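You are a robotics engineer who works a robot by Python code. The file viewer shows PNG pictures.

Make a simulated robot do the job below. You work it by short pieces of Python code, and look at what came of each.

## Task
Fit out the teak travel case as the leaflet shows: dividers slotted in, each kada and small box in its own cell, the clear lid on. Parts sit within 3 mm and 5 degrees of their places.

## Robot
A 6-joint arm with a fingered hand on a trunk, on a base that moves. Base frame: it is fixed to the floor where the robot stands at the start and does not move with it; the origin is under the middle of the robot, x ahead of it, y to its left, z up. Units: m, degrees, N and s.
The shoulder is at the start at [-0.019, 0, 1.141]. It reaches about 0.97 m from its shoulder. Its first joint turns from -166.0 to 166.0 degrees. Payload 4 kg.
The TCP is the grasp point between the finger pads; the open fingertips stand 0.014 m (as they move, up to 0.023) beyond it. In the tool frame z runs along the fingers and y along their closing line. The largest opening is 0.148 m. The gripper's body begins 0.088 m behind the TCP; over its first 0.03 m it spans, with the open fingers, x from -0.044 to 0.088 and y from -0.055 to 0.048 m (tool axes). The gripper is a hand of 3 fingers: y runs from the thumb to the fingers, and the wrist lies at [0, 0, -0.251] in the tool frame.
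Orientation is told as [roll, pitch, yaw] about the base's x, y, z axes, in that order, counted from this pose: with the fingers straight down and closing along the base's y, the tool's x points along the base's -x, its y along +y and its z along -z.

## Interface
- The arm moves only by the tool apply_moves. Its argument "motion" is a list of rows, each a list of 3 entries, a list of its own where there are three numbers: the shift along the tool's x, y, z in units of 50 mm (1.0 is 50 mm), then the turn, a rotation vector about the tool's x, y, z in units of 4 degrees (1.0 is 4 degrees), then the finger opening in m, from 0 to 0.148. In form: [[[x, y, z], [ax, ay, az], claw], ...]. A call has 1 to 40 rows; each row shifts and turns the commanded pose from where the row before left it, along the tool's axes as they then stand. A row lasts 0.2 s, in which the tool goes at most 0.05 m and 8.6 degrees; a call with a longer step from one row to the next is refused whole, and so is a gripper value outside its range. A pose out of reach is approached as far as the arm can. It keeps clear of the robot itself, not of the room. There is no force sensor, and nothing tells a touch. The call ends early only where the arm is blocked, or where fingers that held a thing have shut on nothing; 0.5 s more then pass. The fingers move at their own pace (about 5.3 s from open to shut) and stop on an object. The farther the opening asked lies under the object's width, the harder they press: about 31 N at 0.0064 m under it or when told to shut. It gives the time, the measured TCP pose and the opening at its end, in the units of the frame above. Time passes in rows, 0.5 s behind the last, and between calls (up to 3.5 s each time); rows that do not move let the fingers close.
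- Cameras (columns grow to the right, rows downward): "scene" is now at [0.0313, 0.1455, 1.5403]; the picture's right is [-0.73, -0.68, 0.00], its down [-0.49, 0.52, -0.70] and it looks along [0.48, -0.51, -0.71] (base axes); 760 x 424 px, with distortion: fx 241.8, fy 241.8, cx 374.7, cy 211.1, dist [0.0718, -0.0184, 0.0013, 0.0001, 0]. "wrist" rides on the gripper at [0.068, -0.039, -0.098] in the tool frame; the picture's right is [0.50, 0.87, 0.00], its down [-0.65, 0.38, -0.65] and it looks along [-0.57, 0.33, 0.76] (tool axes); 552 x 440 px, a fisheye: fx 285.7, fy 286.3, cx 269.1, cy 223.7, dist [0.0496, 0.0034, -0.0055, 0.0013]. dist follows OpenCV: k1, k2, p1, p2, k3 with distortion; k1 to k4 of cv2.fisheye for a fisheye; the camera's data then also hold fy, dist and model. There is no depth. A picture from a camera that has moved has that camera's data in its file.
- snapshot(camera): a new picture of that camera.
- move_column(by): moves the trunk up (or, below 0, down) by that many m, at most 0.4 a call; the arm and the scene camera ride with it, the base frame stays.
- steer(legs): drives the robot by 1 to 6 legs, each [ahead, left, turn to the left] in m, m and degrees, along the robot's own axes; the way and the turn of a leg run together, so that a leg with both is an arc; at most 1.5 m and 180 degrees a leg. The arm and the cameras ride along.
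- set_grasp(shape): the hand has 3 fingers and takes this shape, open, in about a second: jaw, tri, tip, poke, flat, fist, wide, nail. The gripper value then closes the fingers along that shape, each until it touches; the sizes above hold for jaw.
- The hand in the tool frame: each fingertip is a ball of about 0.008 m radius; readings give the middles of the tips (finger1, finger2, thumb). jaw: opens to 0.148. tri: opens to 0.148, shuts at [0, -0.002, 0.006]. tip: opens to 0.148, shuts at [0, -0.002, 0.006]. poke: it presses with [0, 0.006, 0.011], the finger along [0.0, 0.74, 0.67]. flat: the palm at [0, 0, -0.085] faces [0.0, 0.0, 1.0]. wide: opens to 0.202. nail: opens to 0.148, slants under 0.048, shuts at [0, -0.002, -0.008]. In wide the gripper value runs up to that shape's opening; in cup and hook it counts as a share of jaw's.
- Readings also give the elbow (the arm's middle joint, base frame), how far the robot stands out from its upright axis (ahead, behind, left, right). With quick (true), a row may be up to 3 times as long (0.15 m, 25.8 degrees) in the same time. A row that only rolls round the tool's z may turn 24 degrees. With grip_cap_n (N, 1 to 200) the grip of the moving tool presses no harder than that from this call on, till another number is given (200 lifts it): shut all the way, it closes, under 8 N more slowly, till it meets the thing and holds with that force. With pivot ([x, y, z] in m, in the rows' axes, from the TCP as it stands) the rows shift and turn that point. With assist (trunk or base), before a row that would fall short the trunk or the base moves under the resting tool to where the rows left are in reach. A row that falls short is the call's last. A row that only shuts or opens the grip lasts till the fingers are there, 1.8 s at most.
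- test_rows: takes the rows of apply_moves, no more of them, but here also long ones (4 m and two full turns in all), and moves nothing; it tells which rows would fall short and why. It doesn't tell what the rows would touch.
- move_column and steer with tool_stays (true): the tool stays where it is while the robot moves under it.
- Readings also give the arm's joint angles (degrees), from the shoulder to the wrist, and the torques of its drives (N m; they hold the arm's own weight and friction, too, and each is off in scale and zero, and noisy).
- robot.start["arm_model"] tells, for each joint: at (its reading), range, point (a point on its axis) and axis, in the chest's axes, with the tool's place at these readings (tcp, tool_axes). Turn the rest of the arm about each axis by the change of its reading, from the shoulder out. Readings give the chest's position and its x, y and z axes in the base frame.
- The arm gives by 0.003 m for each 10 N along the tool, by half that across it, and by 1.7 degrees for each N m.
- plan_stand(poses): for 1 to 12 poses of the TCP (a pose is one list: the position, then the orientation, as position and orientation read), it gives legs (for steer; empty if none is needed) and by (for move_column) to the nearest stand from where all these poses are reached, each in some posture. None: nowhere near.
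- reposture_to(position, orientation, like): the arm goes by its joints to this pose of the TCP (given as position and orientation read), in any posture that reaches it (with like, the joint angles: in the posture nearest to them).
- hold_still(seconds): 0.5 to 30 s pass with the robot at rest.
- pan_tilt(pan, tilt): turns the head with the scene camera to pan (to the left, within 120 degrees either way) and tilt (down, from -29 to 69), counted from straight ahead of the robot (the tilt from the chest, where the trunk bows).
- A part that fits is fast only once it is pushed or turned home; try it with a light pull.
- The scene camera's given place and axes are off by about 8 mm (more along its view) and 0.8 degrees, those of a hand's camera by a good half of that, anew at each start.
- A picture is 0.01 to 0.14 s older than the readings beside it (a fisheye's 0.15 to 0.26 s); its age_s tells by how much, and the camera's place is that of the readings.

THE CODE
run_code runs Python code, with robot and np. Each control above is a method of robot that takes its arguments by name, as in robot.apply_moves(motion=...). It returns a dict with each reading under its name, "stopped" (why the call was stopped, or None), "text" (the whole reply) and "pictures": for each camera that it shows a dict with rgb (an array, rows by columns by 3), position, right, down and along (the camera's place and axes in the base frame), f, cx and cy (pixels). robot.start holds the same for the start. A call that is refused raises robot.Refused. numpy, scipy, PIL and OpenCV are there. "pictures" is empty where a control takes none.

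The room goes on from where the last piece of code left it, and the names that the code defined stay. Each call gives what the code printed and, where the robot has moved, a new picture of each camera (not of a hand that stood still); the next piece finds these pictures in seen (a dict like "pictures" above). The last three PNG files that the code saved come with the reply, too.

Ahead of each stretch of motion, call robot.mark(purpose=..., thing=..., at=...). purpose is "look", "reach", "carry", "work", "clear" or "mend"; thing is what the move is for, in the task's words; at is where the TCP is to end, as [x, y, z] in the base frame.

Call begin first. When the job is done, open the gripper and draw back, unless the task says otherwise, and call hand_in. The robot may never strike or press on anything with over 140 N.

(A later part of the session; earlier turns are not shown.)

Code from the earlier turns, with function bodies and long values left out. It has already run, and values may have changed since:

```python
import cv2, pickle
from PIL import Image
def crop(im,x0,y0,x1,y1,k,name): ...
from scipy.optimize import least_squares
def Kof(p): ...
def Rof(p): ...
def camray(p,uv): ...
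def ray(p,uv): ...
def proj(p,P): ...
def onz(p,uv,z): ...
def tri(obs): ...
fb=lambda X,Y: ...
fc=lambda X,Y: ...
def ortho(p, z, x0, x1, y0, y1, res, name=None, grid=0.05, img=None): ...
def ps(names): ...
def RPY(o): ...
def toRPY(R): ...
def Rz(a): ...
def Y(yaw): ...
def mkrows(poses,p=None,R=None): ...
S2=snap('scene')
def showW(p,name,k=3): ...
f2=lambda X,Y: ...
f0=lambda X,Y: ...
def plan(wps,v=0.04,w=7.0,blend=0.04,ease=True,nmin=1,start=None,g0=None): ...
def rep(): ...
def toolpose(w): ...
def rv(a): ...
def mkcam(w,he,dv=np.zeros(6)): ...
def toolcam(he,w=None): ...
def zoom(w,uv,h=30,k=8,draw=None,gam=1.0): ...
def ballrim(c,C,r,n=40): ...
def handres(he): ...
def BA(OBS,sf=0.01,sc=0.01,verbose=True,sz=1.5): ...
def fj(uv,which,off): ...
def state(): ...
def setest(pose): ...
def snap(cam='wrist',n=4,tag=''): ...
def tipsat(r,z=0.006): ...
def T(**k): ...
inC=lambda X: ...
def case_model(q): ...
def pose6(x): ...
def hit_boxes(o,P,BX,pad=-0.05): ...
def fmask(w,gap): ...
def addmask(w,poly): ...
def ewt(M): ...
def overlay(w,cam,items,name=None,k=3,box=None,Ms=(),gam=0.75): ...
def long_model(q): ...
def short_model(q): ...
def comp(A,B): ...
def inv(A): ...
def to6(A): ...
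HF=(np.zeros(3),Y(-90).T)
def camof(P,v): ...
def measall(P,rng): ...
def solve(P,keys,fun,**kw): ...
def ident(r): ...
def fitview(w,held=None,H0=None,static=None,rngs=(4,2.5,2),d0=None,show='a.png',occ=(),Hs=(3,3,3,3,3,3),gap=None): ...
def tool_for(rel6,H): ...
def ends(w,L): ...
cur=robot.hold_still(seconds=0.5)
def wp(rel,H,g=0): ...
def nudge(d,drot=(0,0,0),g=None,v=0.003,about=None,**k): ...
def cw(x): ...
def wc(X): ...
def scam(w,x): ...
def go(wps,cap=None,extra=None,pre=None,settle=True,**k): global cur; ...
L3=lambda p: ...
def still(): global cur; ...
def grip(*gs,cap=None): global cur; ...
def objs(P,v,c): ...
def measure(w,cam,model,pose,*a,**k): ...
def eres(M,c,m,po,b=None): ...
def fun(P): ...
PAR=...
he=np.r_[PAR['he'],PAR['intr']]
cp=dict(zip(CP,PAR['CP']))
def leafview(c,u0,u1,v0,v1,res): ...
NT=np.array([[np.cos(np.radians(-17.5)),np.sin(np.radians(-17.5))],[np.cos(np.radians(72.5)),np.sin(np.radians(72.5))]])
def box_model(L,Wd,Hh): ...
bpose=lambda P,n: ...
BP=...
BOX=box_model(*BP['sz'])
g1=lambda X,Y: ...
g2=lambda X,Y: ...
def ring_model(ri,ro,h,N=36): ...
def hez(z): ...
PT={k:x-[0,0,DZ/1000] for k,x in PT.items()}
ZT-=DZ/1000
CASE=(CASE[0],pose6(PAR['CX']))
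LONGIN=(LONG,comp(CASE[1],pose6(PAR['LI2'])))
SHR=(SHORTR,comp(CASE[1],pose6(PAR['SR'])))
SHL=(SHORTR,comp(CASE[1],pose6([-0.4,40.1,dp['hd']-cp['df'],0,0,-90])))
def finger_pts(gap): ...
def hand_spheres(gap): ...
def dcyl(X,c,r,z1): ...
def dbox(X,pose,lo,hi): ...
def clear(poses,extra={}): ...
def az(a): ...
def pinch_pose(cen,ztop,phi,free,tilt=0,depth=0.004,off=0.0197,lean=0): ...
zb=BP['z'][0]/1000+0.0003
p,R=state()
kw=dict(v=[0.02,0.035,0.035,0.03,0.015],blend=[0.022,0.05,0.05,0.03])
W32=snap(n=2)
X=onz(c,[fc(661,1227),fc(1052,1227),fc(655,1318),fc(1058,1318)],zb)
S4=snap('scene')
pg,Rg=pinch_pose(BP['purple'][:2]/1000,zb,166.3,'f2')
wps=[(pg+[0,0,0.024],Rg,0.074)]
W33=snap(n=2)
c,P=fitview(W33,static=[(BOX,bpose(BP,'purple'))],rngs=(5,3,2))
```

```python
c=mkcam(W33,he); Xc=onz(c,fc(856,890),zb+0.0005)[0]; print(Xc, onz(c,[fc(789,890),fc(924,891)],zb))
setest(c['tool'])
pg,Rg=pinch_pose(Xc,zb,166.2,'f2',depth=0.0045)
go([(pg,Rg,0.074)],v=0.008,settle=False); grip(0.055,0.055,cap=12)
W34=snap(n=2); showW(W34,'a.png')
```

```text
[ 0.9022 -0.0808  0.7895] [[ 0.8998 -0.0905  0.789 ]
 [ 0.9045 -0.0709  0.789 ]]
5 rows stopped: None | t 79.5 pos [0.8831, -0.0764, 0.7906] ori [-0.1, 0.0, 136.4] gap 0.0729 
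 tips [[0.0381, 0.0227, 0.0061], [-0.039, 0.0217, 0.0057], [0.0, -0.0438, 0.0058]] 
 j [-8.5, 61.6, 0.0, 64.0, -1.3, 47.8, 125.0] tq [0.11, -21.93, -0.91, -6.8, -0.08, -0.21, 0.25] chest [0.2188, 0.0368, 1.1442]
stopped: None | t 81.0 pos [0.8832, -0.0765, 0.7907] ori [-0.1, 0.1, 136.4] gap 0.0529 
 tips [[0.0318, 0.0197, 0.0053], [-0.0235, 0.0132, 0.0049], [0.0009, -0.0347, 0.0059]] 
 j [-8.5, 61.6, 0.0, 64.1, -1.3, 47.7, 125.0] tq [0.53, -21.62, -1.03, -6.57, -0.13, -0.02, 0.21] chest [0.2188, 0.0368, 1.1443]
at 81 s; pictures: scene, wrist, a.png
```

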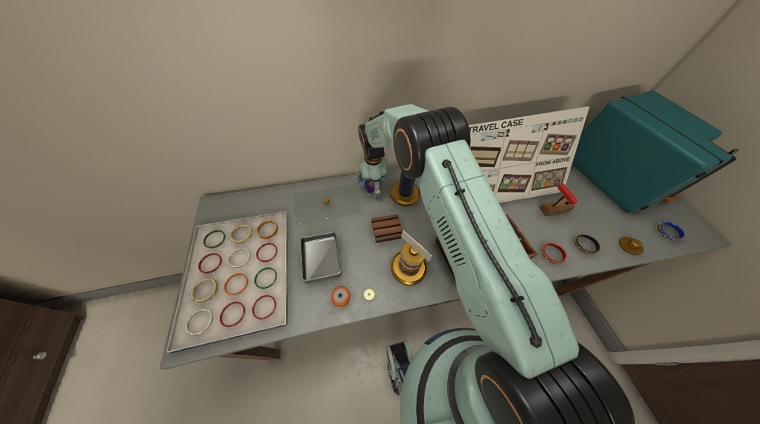

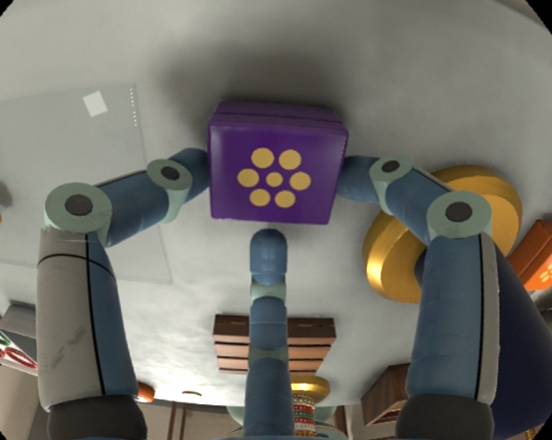

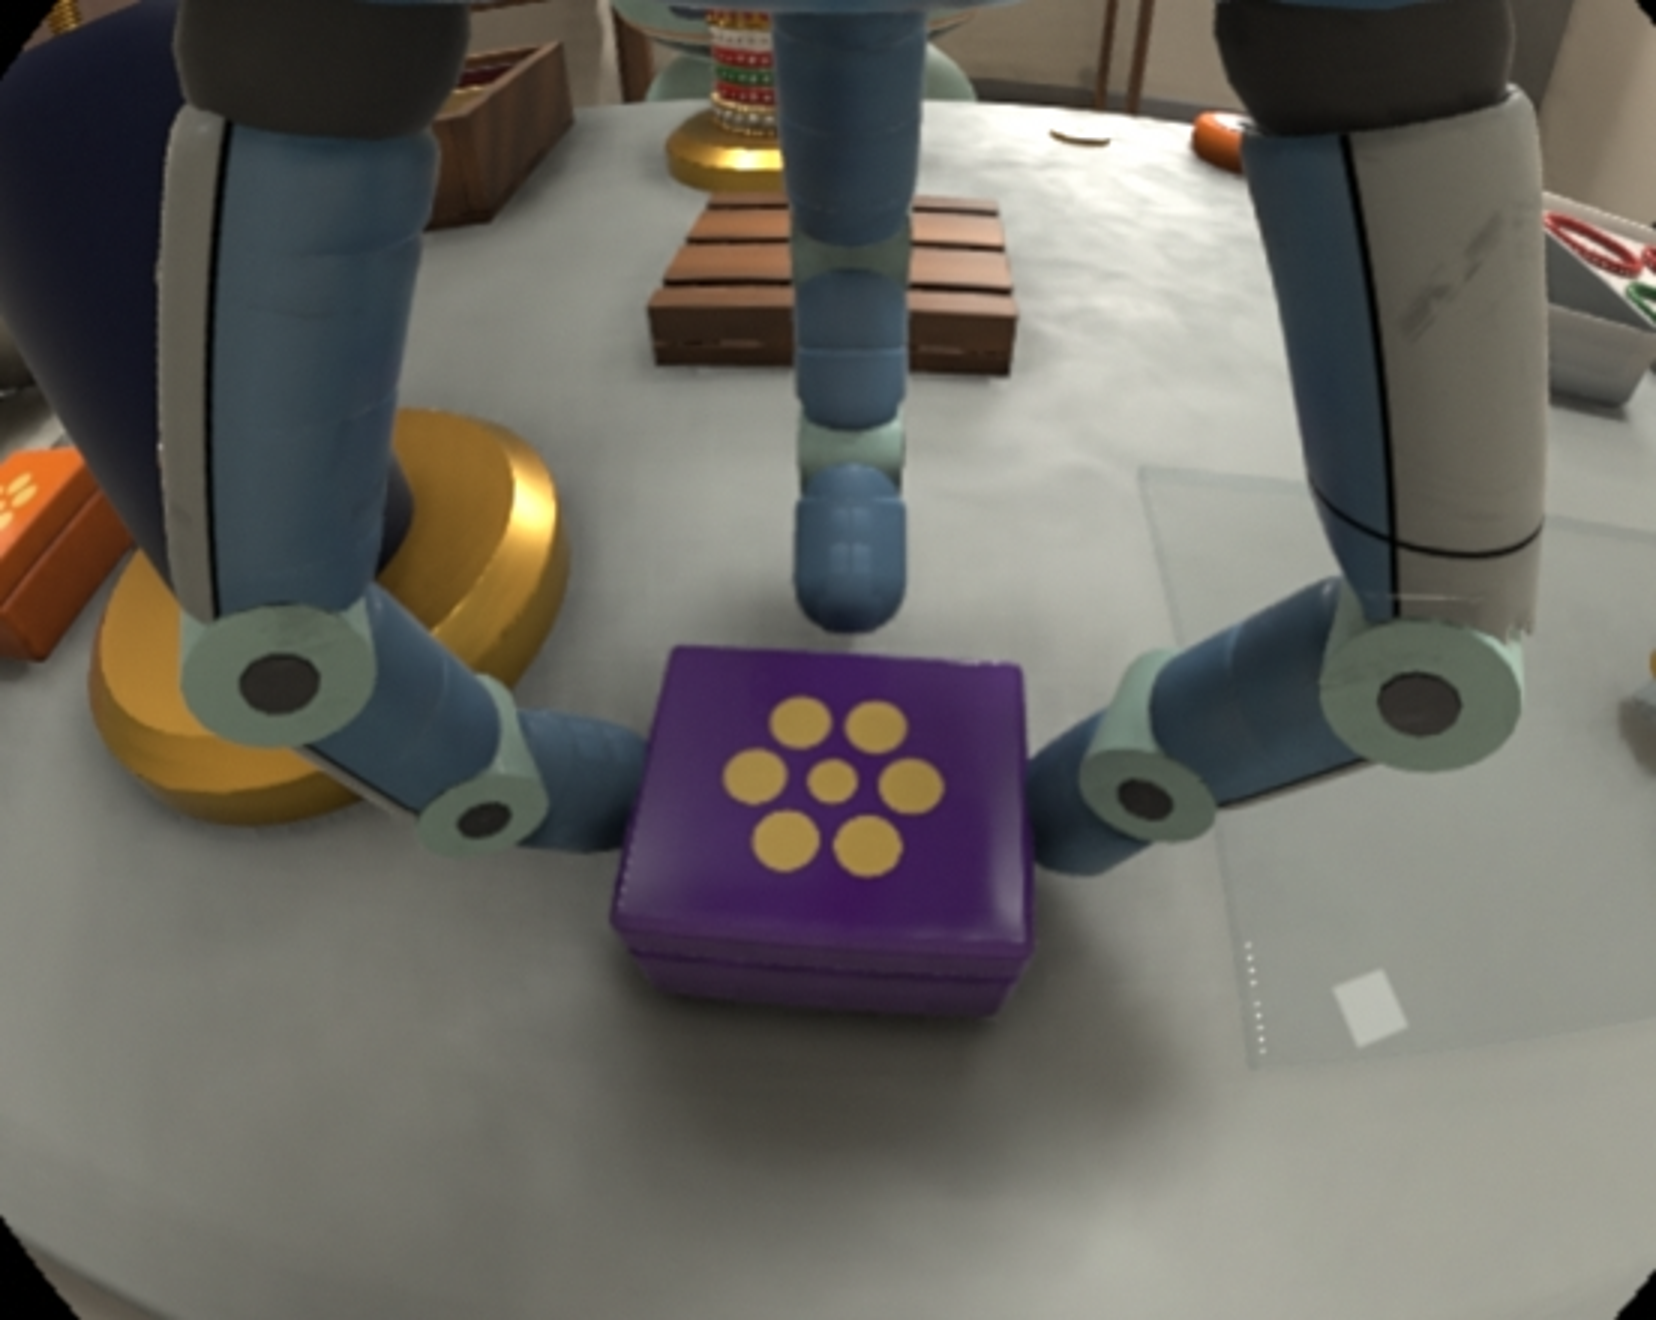

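```python
def dots(w,near,rad=40):
    im=w['rgb'].astype(np.float32); R_,G_,B_=im[...,0],im[...,1],im[...,2]
    m=((G_>0.66*R_)&(G_<1.05*R_)&(B_<0.78*G_)&(R_>90)).astype(np.uint8)
    n,lab,st,cen=cv2.connectedComponentsWithStats(m,connectivity=4)
    return [(cen[i],st[i,4]) for i in range(1,n) if np.hypot(*(cen[i]-near))<rad and 25<st[i,4]<600]
D=dots(W33,fc(856,890)); X=onz(mkcam(W33,he),[d[0] for d in D],zb+.0003); print(np.linalg.norm(X-X.mean(0),axis=1)*1000,[d[1] for d in D])
p,R=state()
robot.mark(purpose='carry',thing='purple box',at=L3(cw([-21,-80.7,8])))
go([(p+[0,0,0.025],R,0.055)],v=0.008,settle=False)
W35=snap(n=2); showW(W35,'a.png')
for w in (W34,W35): print(np.array([d[0] for d in dots(w,fc(833,781))]).round(1).tolist())
```

```text
[10.1144 10.1397 10.1153 10.1499  0.0287 10.1653 10.0978] [np.int32(233), np.int32(227), np.int32(200), np.int32(198), np.int32(119), np.int32(183), np.int32(181)]
6 rows stopped: None | t 82.7 pos [0.8824, -0.0766, 0.8167] ori [-0.1, 0.1, 136.4] gap 0.0536 
 tips [[0.0331, 0.0198, 0.0063], [-0.0266, 0.0149, 0.0052], [0.0009, -0.0347, 0.0059]] 
 j [-8.6, 58.8, 0.0, 65.2, -1.3, 49.4, 125.0] tq [-0.07, -21.53, -1.54, -7.54, -0.1, 0.07, 0.25] chest [0.2188, 0.0367, 1.1443]
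[[262.1, 157.4], [289.6, 159.2], [247.8, 177.4], [273.9, 179.0], [299.8, 180.7], [259.5, 197.1], [284.7, 198.6]]
[[259.6, 152.9], [287.1, 153.3], [246.5, 173.4], [298.8, 174.2], [272.8, 173.9], [259.3, 192.7], [284.8, 192.9]]
at 83 s; pictures: scene, wrist, a.png
```

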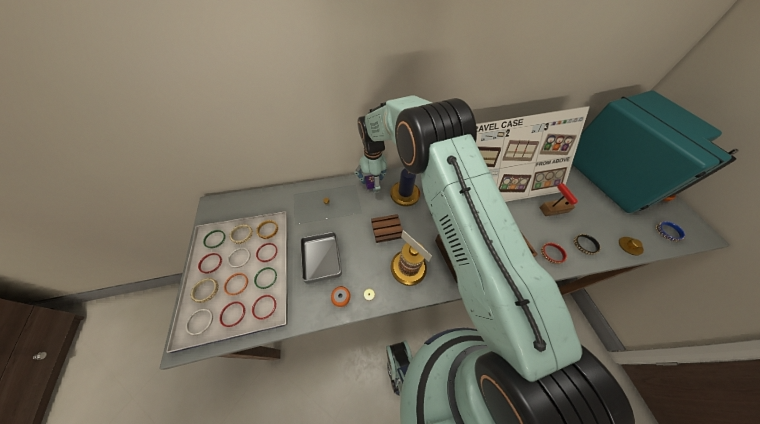

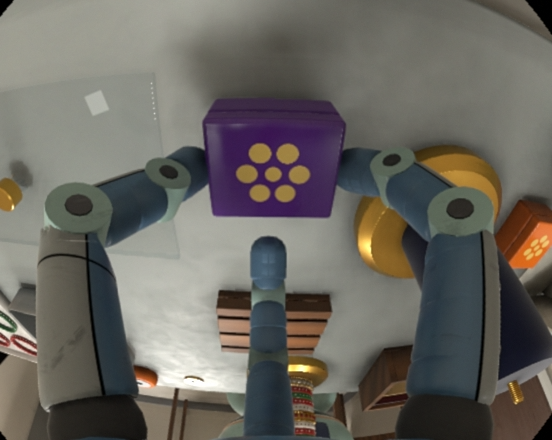

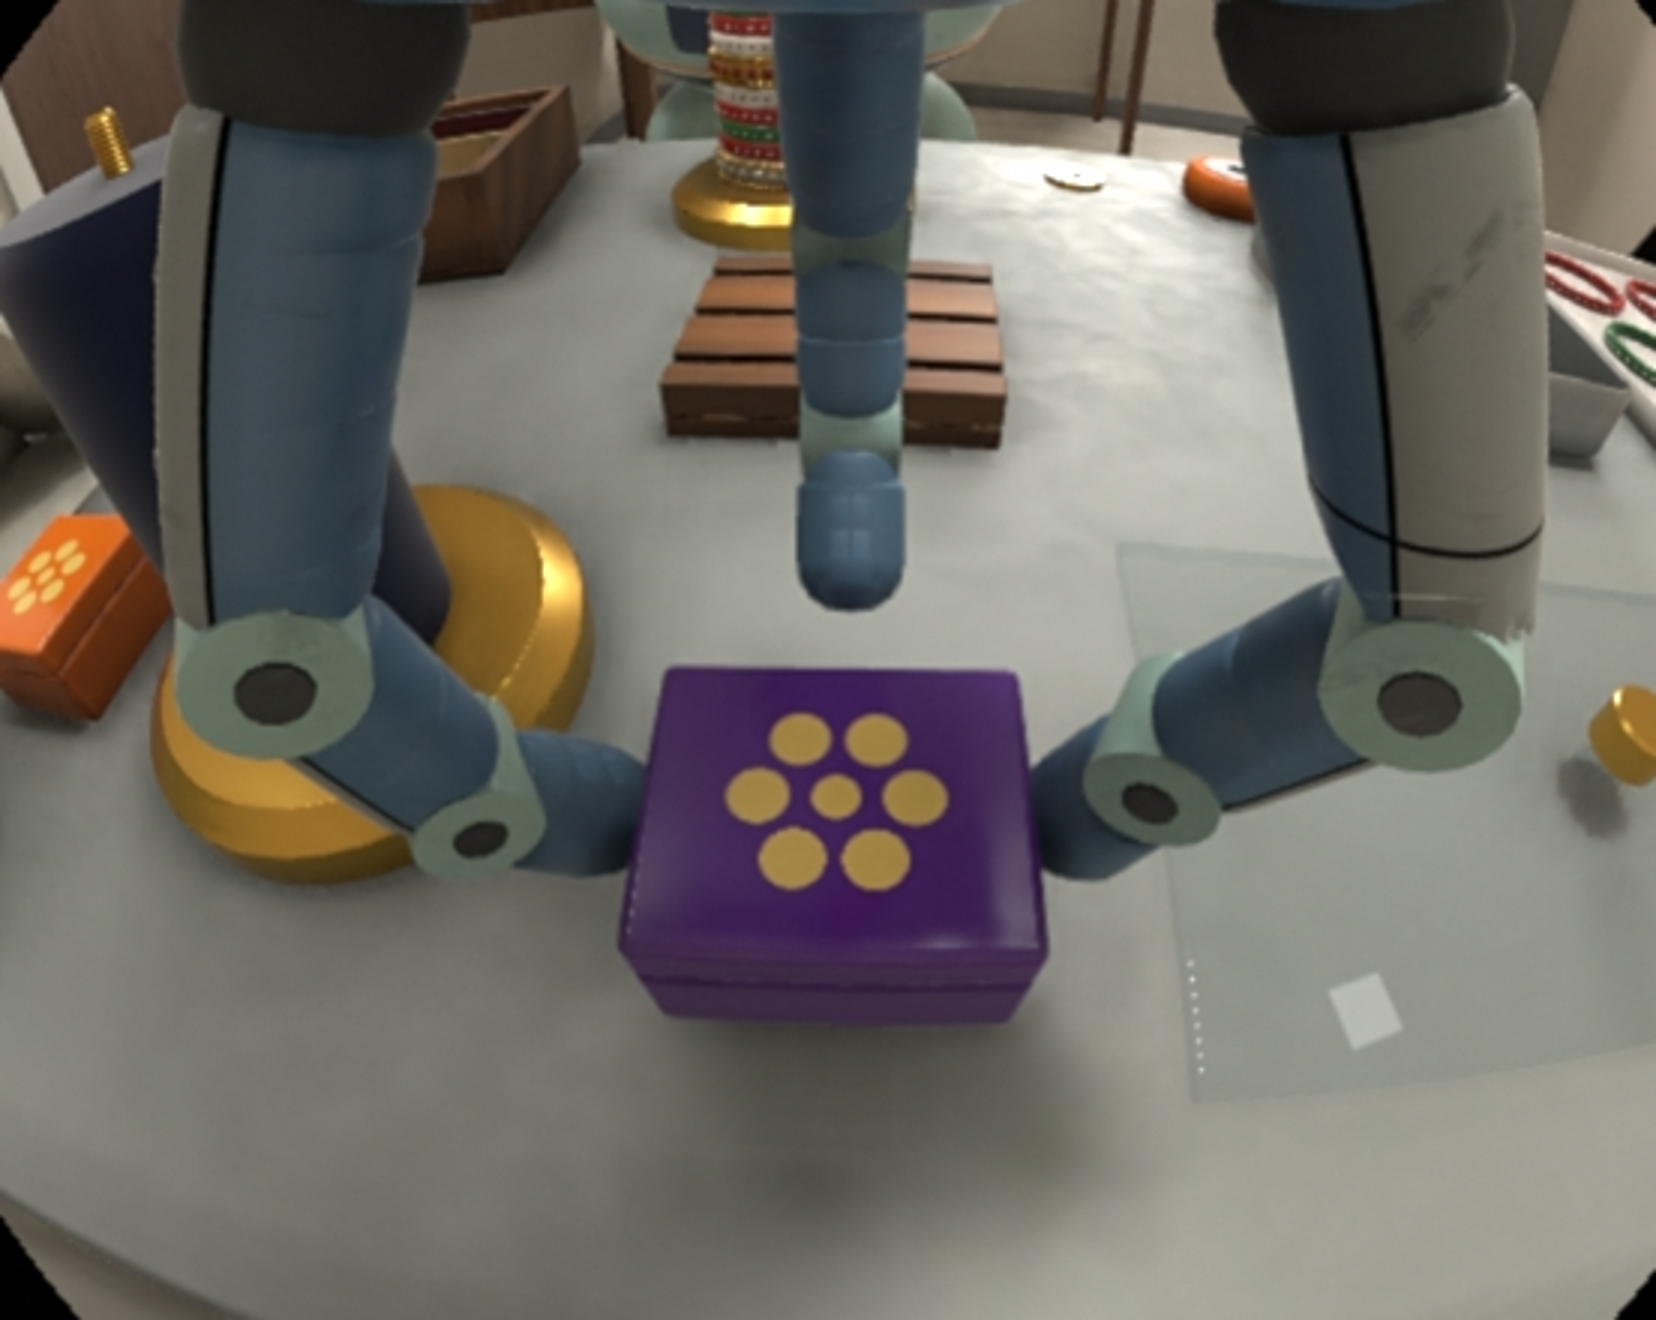

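```python
PET=np.array([[0,0,0.]]+[[10.13*np.sin(a),10.13*np.cos(a),0] for a in np.radians(np.arange(0,360,60))])
def dotpose(w,c,x0,base,sig=(3,3,3,3,3,5),rad=45):
    x=np.array(x0,float); Xf=lambda x:(lambda T:PET/1000@T[1].T+T[0])(comp(base,pose6(x)))
    D=dots(w,proj(c,Xf(x))[0],rad); A=np.array([d[1] for d in D]); D=np.array([d[0] for d in D])
    for it in range(3):
        uv=proj(c,Xf(x))
        if it==0 and len(D)==7: uv=uv+D.mean(0)-uv.mean(0)
        j=np.linalg.norm(D[:,None]-uv[None],axis=2).argmin(1)
        o=least_squares(lambda x:np.r_[((proj(c,Xf(x))[j]-D)/.1).ravel(),(x-x0)/np.array(sig)],x,loss='soft_l1'); x=o.x
    print('dots',len(D),'res px',np.abs(o.fun[:-6]).max().round(1)/10,'pose',x.round(2),'+-',np.sqrt(np.diag(np.linalg.inv(o.jac.T@o.jac))).round(2)); return x
for w in (W34,W35): H=dotpose(w,toolcam(he),[-9.85,17,-1.5,0,0,120],HF)
BX_=(-65.2+PAR['LI2'][0]-2)/2; YC=(119.0+cp['ug']+2)/2; print(BX_,YC)
Hl=np.r_[H[:3],0,0,H[5]]
pt,Rt=tool_for([BX_,-YC,28.5+10,0,0,0],Hl); print(pt,toRPY(Rt))
p,R=state()
wps=[(p+[-0.02,0.012,0.035],R,.055),([0.725,-0.065,0.868],R,.055),([0.62,-0.23,0.87],Rt,.055),(pt+[0.01,0.005,0.018],Rt,.055),(pt,Rt,.055)]
kw=dict(v=[0.02,0.032,0.032,0.032,0.012],blend=[0.03,0.06,0.06,0.04]); print(clear(plan(wps,**kw)))
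```

```text
dots 7 res px 0.13 pose [ -6.03  14.65  -0.64  -0.1    2.15 116.36] +- [0.12 0.17 0.34 0.4  0.46 0.17]
dots 7 res px 0.22000000000000003 pose [ -7.29  15.89  -1.63   0.4    1.29 119.35] +- [0.09 0.13 0.27 0.42 0.39 0.18]
-40.82580380030185 80.66898594941675
[ 0.4167 -0.3419  0.849 ] [  0.0086   0.0386 139.1954]
{'candle': (0.03, 'f1', 4), 'wall': (0.0274, 'cam', 0)}
at 83 s; pictures: none, as the robot has not moved
```

```python
robot.mark(purpose='carry',thing='purple box',at=L3([pt[0],pt[1],0.816]))
go(wps,settle=False,**kw); still()
STATIC=[CASE,LONGIN,SHR,SHL]
def boxview(H,show='a.png',occ=[]):
    w=snap(n=2); H=dotpose(w,toolcam(he),H,HF)
    c0=mkcam(w,he); c,P=fitview(w,static=STATIC,occ=[(BOX,comp(comp(c0['tool'],HF),pose6(H)))]+occ,rngs=(4,2.5,1.5),show=None,gap=0.056)
    bp=comp(comp(c['tool'],HF),pose6(H)); print('box in case',to6(comp(inv(CASE[1]),bp)).round(2),'tips in case',[wc(c['tool'][0]+c['tool'][1]@t) for t in cur['fingertips']])
    if show: overlay(w,c,[(*s_,(0,255,0)) for s_ in STATIC]+[(BOX,bp,(0,255,255))],show)
    return w,c,H
W36,c,H=boxview(H)
```

```text
23 rows stopped: None | t 87.7 pos [0.4152, -0.3399, 0.8502] ori [0.2, 0.0, 139.2] gap 0.0552 
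 tips [[0.0331, 0.0198, 0.0063], [-0.0275, 0.0174, 0.006], [0.0004, -0.036, 0.0066]] 
 j [47.0, 32.7, 0.0, 124.1, 14.1, 19.1, 52.9] tq [1.39, -14.33, -1.62, -4.27, -0.28, 0.13, 0.34] chest [0.2188, 0.0368, 1.1443]
dots 7 res px 0.19 pose [ -7.64  16.74  -1.56   0.31   0.23 120.59] +- [0.09 0.14 0.29 0.41 0.39 0.18]
d [ 0.43  0.69 -0.43  0.27 -0.17 -0.18] +- [0.08 0.05 0.11 0.04 0.07 0.02] n [255, 216, 74, 106] mad [0.16, 0.12, 0.17, 0.12]
box in case [-40.26 -79.61  38.51   0.42   0.26   1.01] tips in case [array([ -39.6, -111.5,   33.7]), array([-91.1, -79.5,  34.1]), array([-40.5, -46.9,  33.5])]
at 88 s; pictures: scene, wrist, a.png
```

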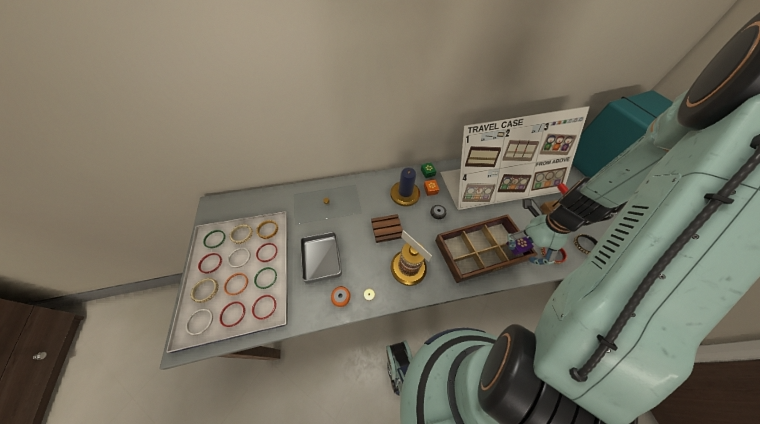

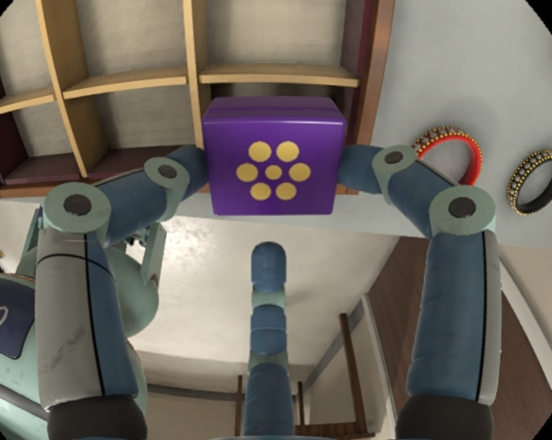

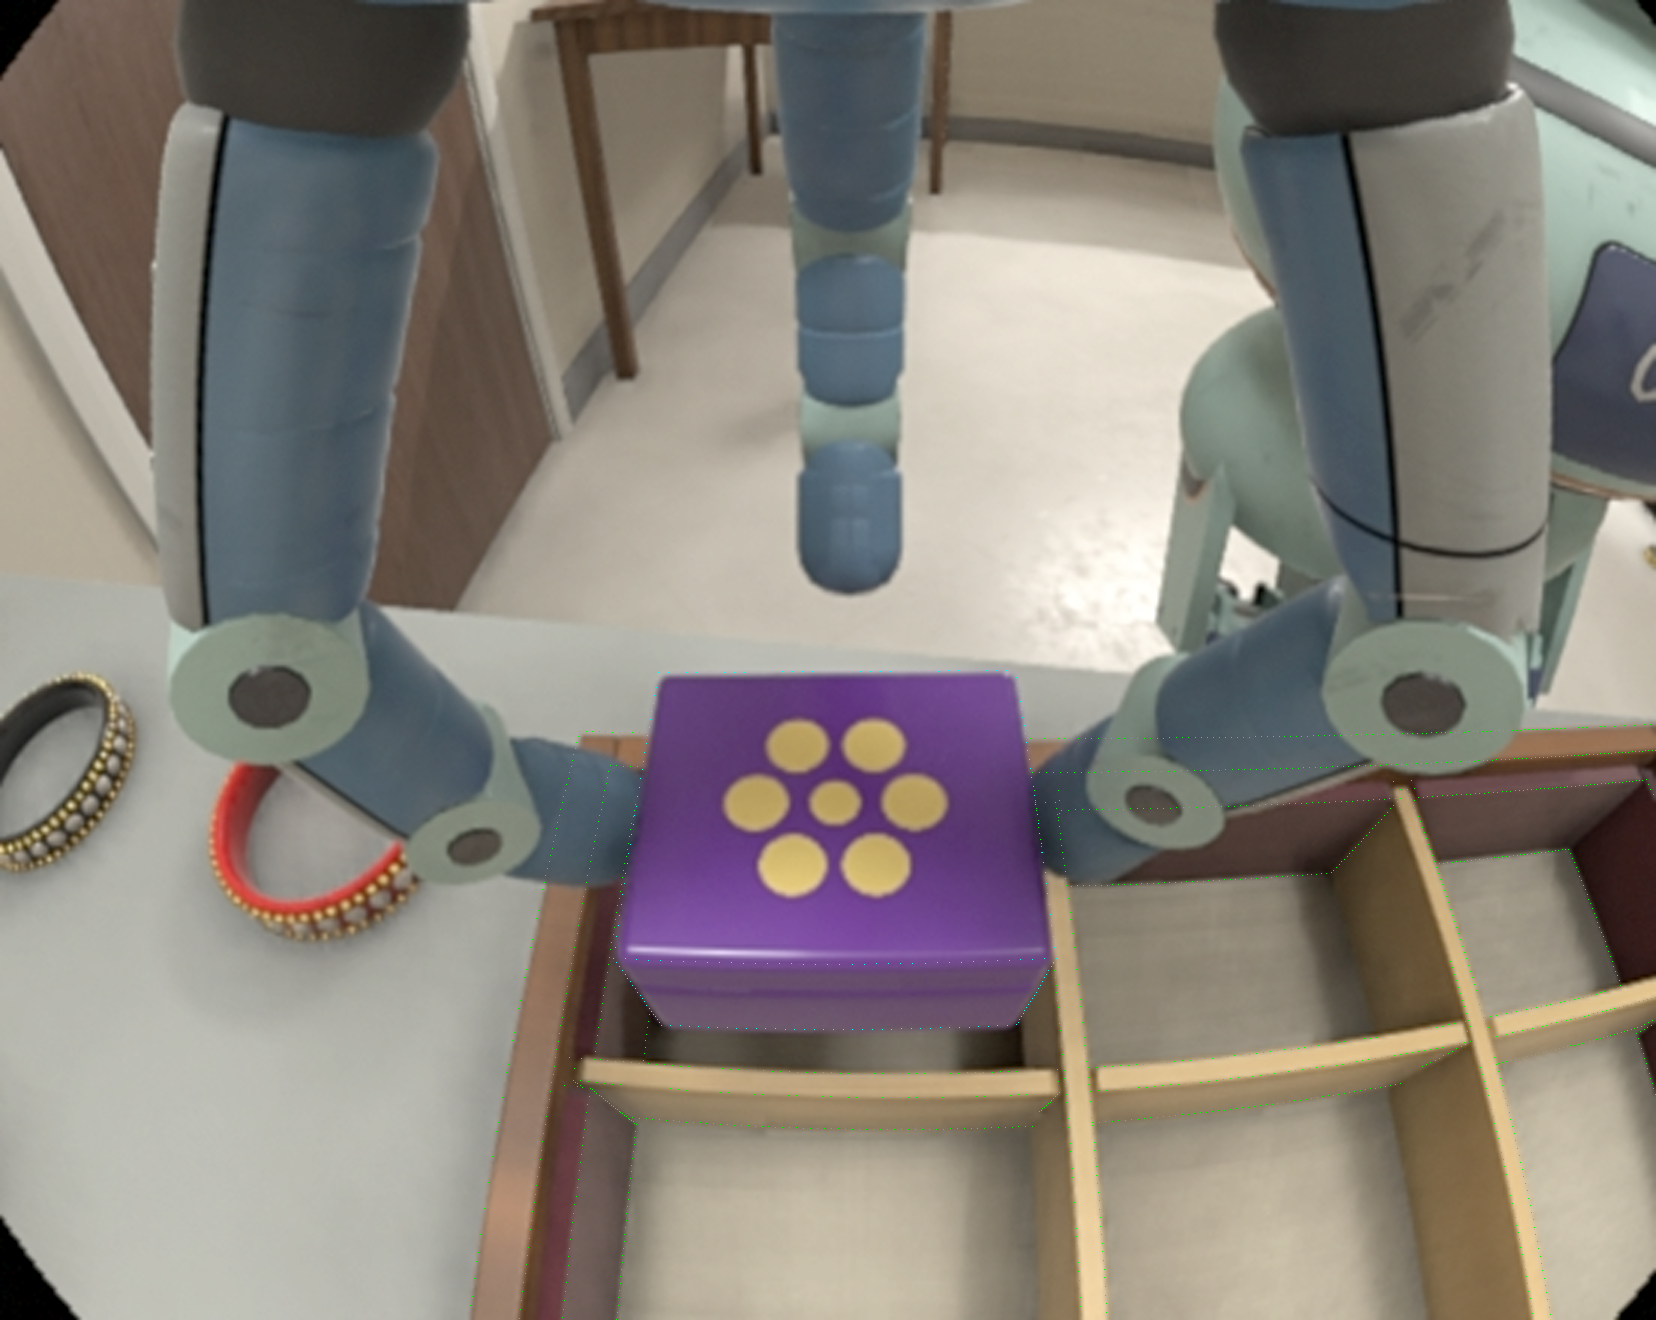

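```python
setest(c['tool']); Hl=np.r_[H[:3],0,0,H[5]]
go([wp([-41,-YC,24,0,0,0],Hl,.055),wp([-41,-YC,7.0,0,0,0],Hl,.055)],v=0.007,blend=0.005,settle=False); still()
W37,c,H=boxview(H)
```

```text
7 rows stopped: None | t 90.0 pos [0.4148, -0.3415, 0.8176] ori [0.3, -0.1, 138.2] gap 0.0552 
 tips [[0.0331, 0.0198, 0.0063], [-0.0275, 0.0174, 0.006], [0.0004, -0.036, 0.0066]] 
 j [46.7, 37.6, 0.0, 123.1, 17.2, 15.4, 50.7] tq [1.51, -15.21, -1.05, -3.99, -0.13, -0.15, 0.28] chest [0.2188, 0.0368, 1.1443]
dots 7 res px 0.21000000000000002 pose [ -7.65  16.75  -1.54   0.44   0.22 120.55] +- [0.08 0.14 0.28 0.38 0.38 0.16]
d [ 0.58 -0.03 -0.39  0.26  0.13 -0.14] +- [0.04 0.04 0.07 0.04 0.06 0.02] n [296, 224, 84, 76] mad [0.21, 0.12, 0.25, 0.17]
box in case [-40.54 -80.84   7.19   0.37   0.65   0.13] tips in case [array([ -40.4, -112.8,    2.5]), array([-91.4, -80. ,   3.1]), array([-40.3, -48.1,   2.1])]
at 91 s; pictures: scene, wrist, a.png
```

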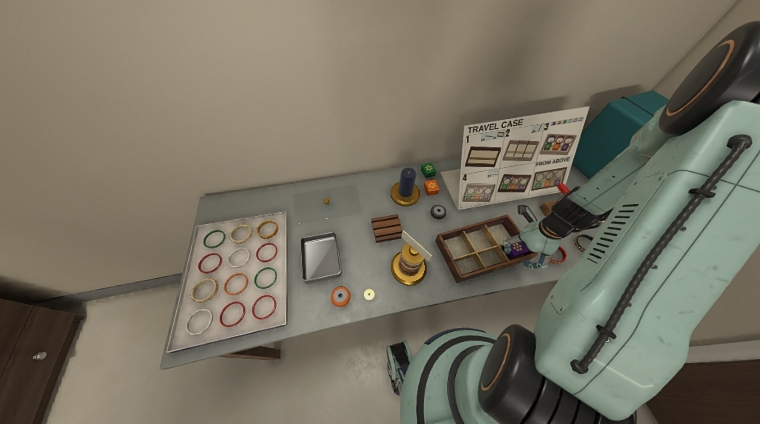

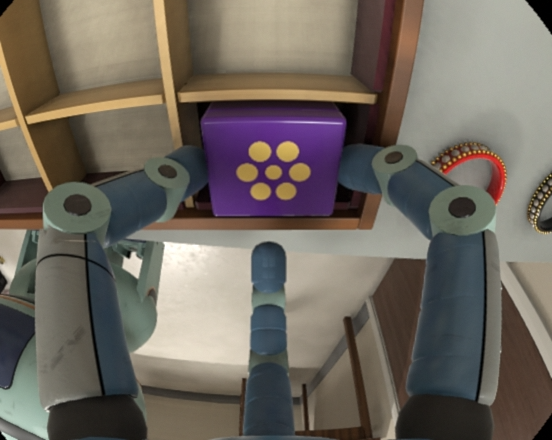

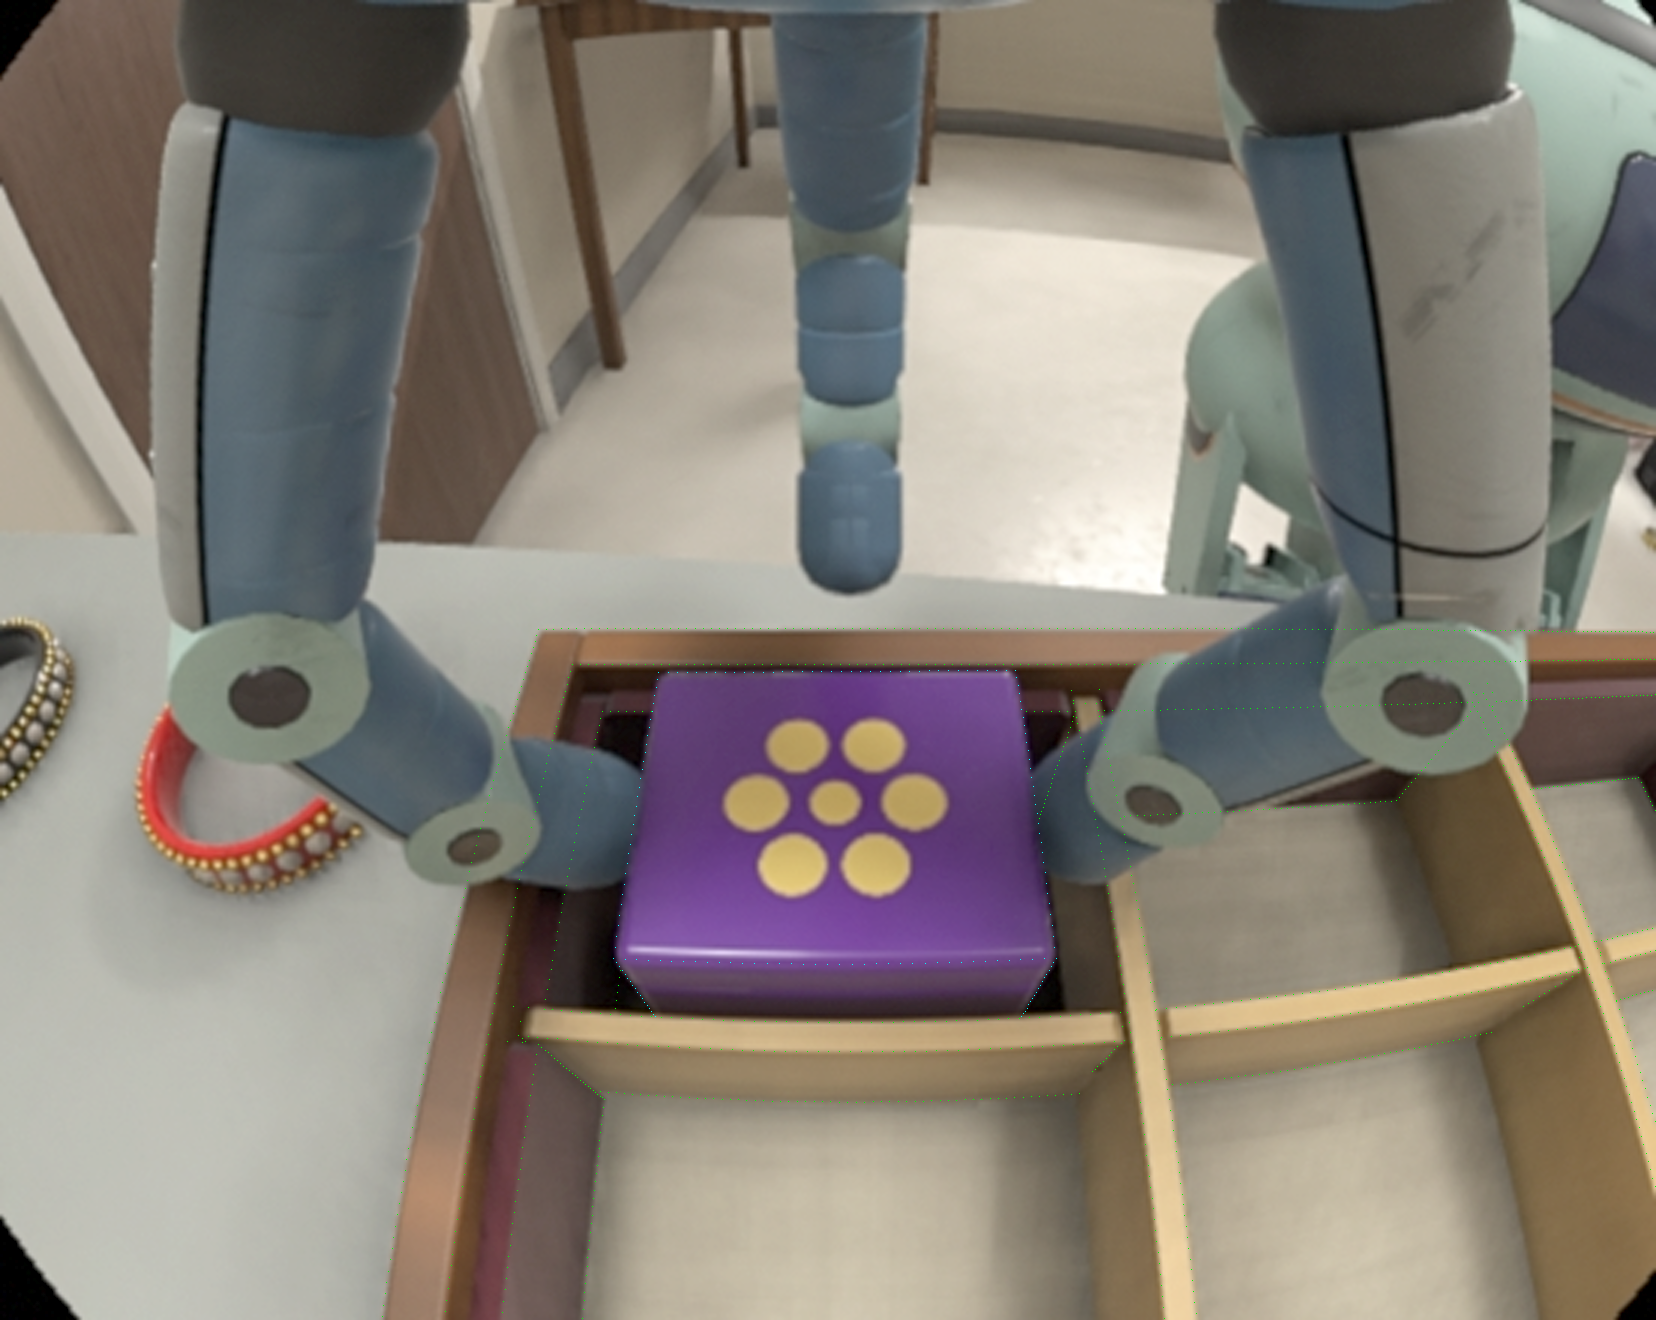

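```python
p,R=state(); robot.mark(purpose='clear',thing='purple box',at=L3(p+[0,0,0.03]))
grip(0.064,0.064)
def seated(x0,rad=45):
    w=snap(n=2); bp=comp(CASE[1],pose6(x0)); c,P=fitview(w,static=STATIC,occ=[(BOX,bp)],rngs=(4,2.5,1.5),show=None)
    x=dotpose(w,c,x0,CASE[1],sig=(5,5,2,2,2,8),rad=rad); overlay(w,c,[(*s_,(0,255,0)) for s_ in STATIC]+[(BOX,comp(CASE[1],pose6(x)),(0,255,255))],'a.png'); return w,x
W38,xp=seated([-40.5,-YC,-12.5,0,0,0])
```

```text
stopped: None | t 91.7 pos [0.4148, -0.3416, 0.8179] ori [0.4, 0.0, 138.3] gap 0.0637 
 tips [[0.036, 0.0207, 0.0057], [-0.0342, 0.021, 0.0056], [0.0002, -0.04, 0.0064]] 
 j [46.7, 37.5, 0.0, 123.1, 17.3, 15.4, 50.6] tq [2.16, -14.74, -0.73, -3.37, -0.12, 0.03, 0.25] chest [0.2188, 0.0367, 1.1443]
d [ 0.6   0.18 -0.4   0.26  0.13 -0.13] +- [0.04 0.04 0.06 0.04 0.06 0.03] n [394, 224, 81, 74] mad [0.15, 0.14, 0.27, 0.16]
dots 7 res px 0.12 pose [-41.39 -80.71 -12.43   0.33  -0.46   0.07] +- [0.17 0.02 0.35 0.47 0.46 0.16]
at 92 s; pictures: scene, wrist, a.png
```

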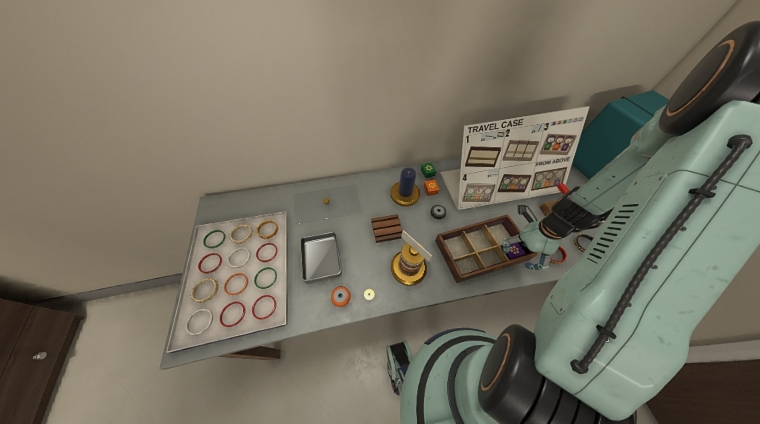

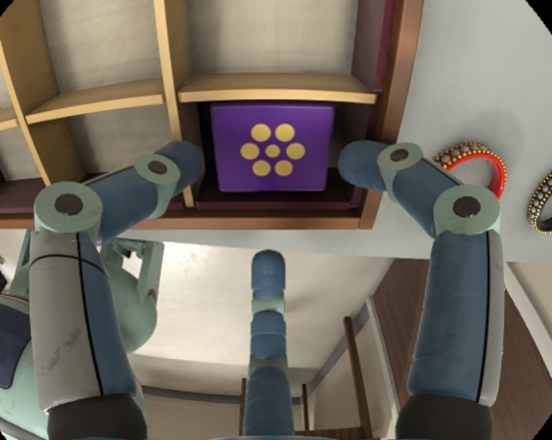

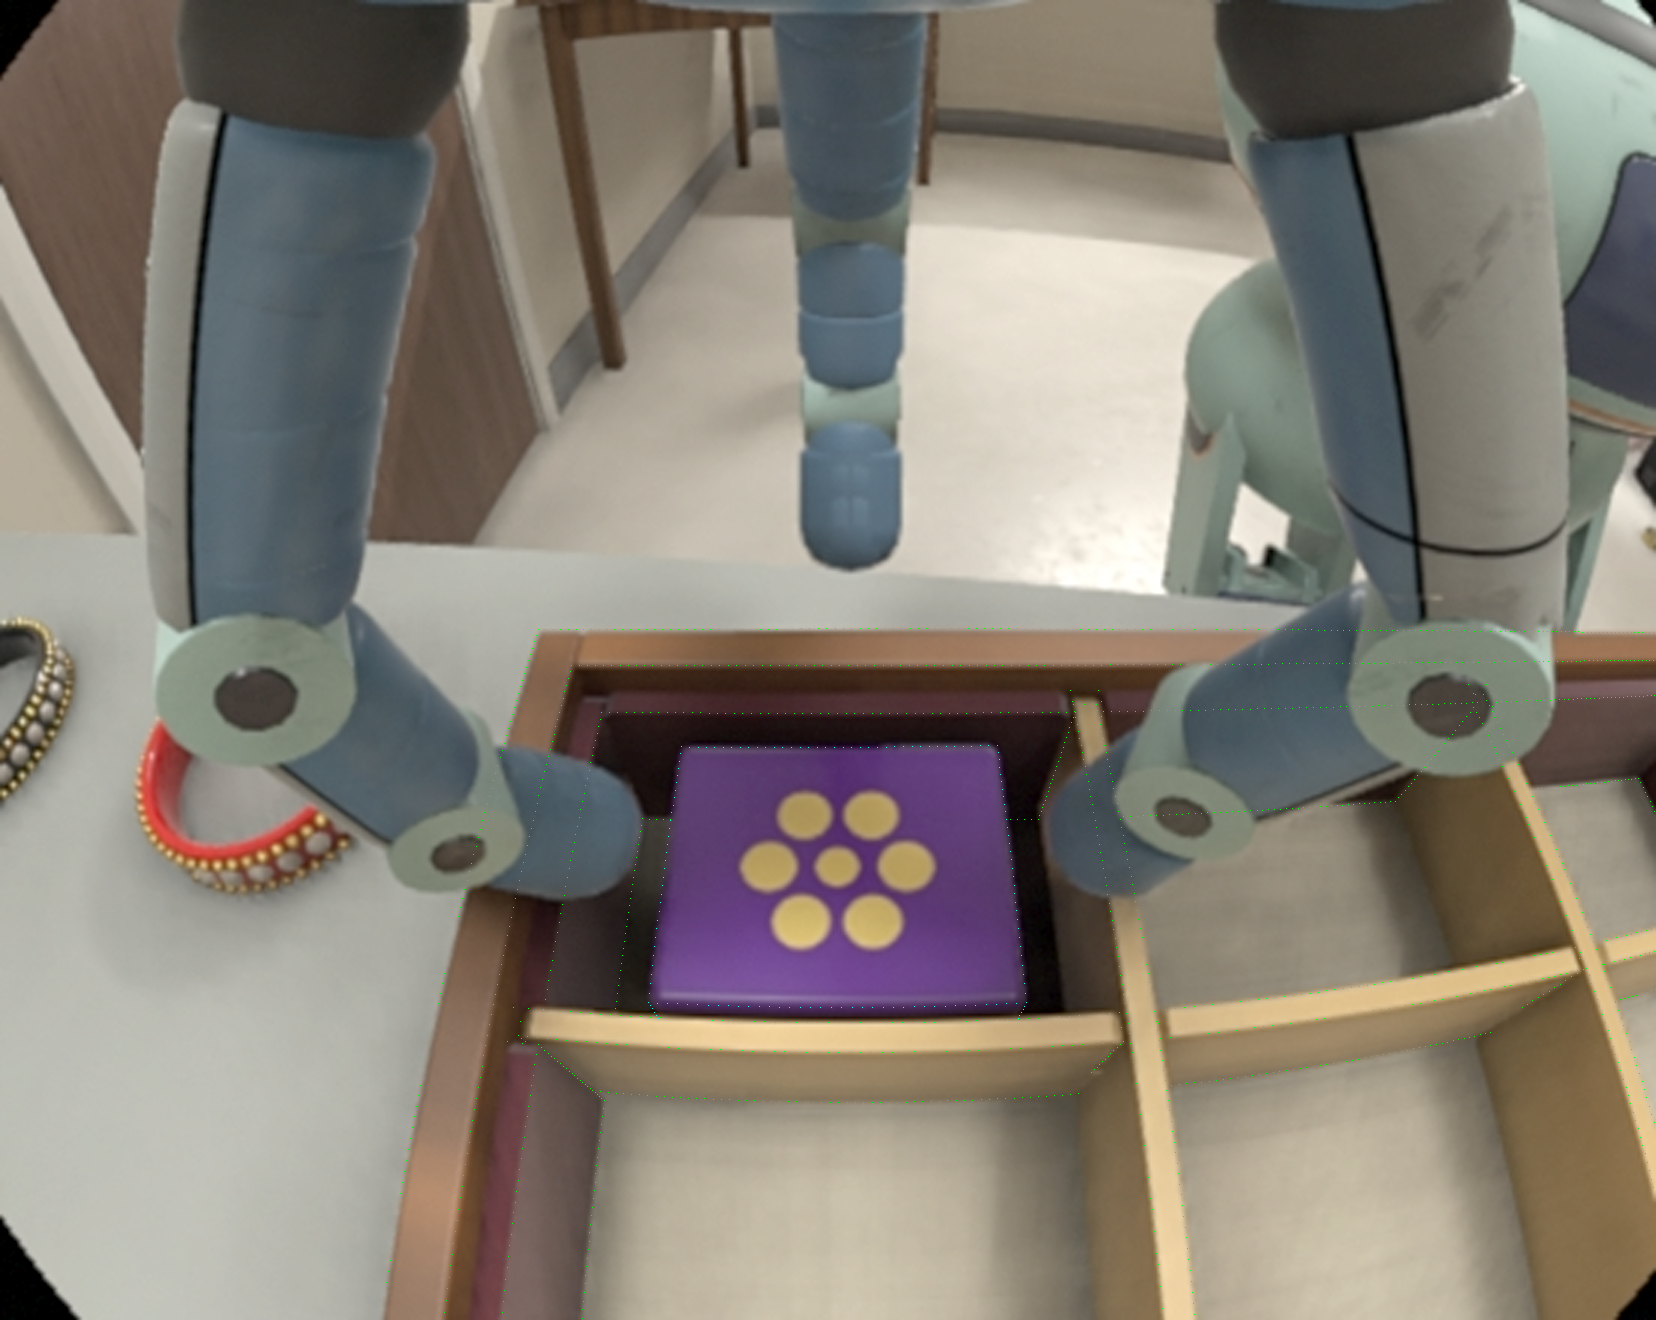

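```python
S5=snap('scene')
Image.fromarray(np.vstack([cv2.resize(w['rgb'][155:225,385:475],None,fx=8,fy=8,interpolation=cv2.INTER_CUBIC) for w in (S2,S5)])).save('a.png')
nt=lambda n,t,z:np.r_[np.array([n,t])@NT,z]
bx=lambda n:(lambda X:dbox(X,bpose(BP,n),[-.0215,-.026,-.03],[.0215,.026,0]))
pg,Rg=pinch_pose(BP['orange'][:2]/1000,zb,-109,'f1',14,depth=.004,off=.019); print(pg[:2]@NT.T)
_,R5=pinch_pose([0,0],zb,-109,'f1',6)
p,R=state()
for t1,z1 in((-0.005,0.875),(0.0,0.885),(-0.015,0.86)):
    wps=[(p+[0,0,0.035],R,.064),(nt(0.60,-0.07,0.87),Y(-243),.074),(nt(0.70,t1+.008,z1),R5,.074),(nt(0.825,t1-.008,z1-.005),Rg,.074),(pg+nt(0,0.006,0.026),Rg,.074)]
    kw=dict(v=[0.02,0.038,0.038,0.03,0.015],blend=[0.02,0.05,0.04,0.03]); print(clear(plan(wps,**kw),{'green':bx('green'),'orange':bx('orange')}))
print(robot.test_rows(motion=mkrows(plan(wps,**kw)))['text'])
```

```text
[ 0.8274 -0.0506]
{'candle': (0.0138, 'th', 12), 'leaf': (0.0219, 'f1', 15), 'green': (0.0219, 'th', 18), 'orange': (0.0161, 'th', 18)}
{'candle': (0.0138, 'th', 12), 'leaf': (0.0216, 'f1', 16), 'green': (0.0219, 'th', 19), 'orange': (0.0161, 'th', 19)}
{'candle': (0.0168, 'th', 12), 'leaf': (0.0189, 'f1', 13), 'green': (0.0219, 'th', 17), 'orange': (0.0161, 'th', 17)}
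every row is in reach
fingertips at the last pose, as now bent (base frame): [[0.763, -0.332, 0.827], [0.75, -0.264, 0.813], [0.815, -0.287, 0.812]]
at 92 s; pictures: scene, wrist, a.png
```

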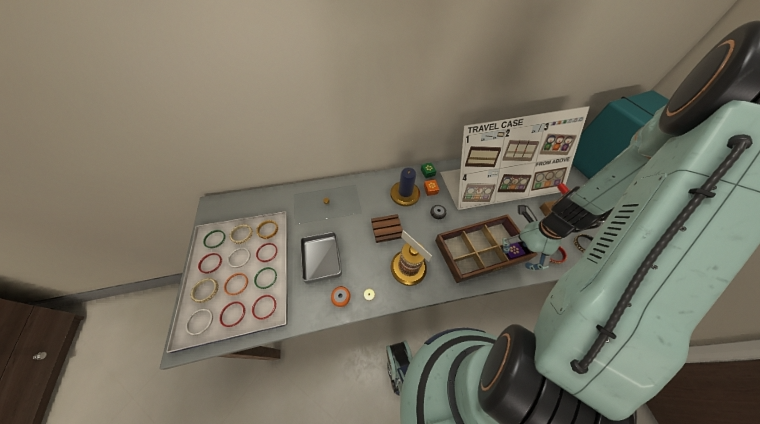

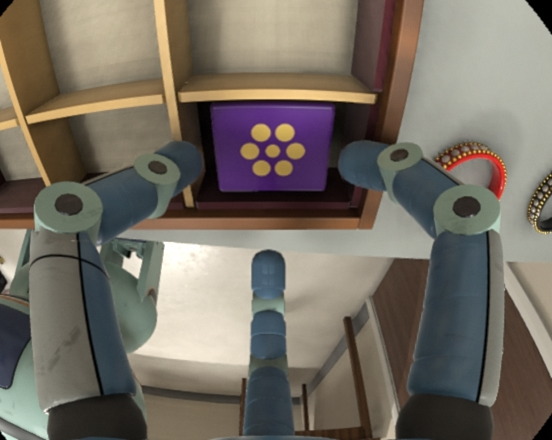

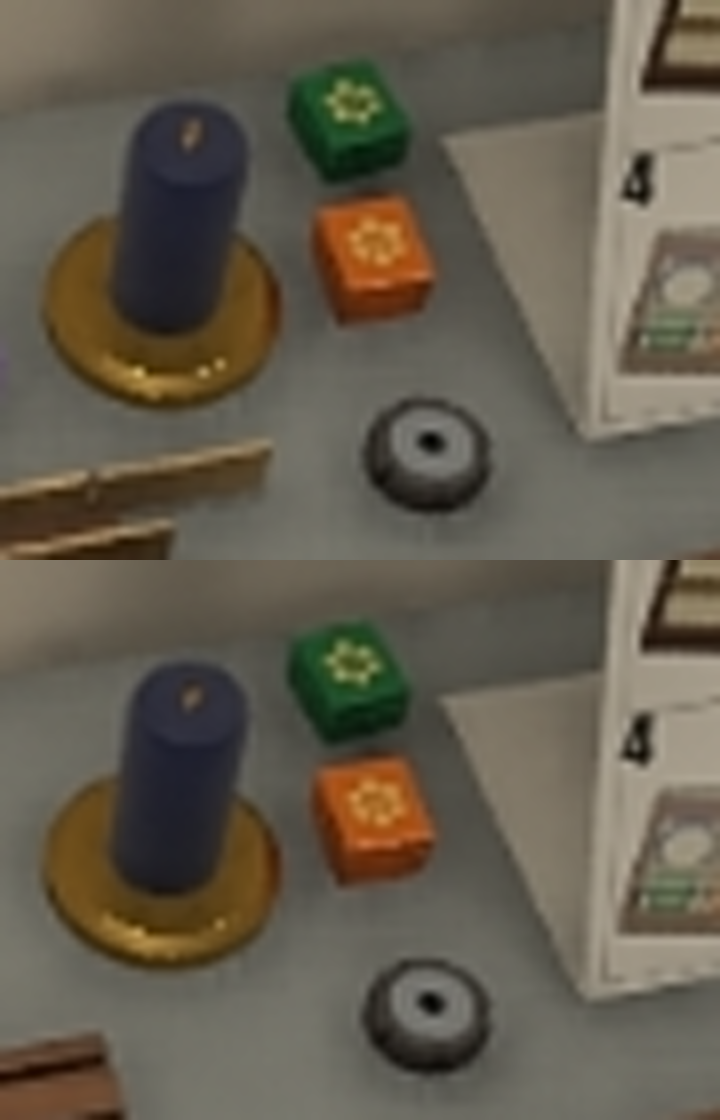

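```python
kw=dict(v=[0.02,0.035,0.032,0.022,0.013],blend=[0.02,0.05,0.04,0.03])
robot.mark(purpose='reach',thing='orange box',at=L3(pg))
go(wps,settle=False,**kw); still()
W39=snap(n=2); c=mkcam(W39,he); overlay(W39,c,[(BOX,bpose(BP,n),(0,255,255)) for n in('orange','green')],'a.png');
```

```text
21 rows stopped: None | t 96.3 pos [0.7762, -0.2922, 0.8226] ori [6.8, 12.0, 101.6] gap 0.0732 
 tips [[0.0395, 0.0218, 0.0066], [-0.0387, 0.022, 0.0062], [-0.0005, -0.0456, 0.0059]] 
 j [7.7, 53.7, 0.0, 76.9, -19.0, 42.8, 157.7] tq [0.33, -20.4, -1.03, -6.62, -0.32, -0.1, 0.37] chest [0.2187, 0.0367, 1.1443]
at 97 s; pictures: scene, wrist, a.png
```

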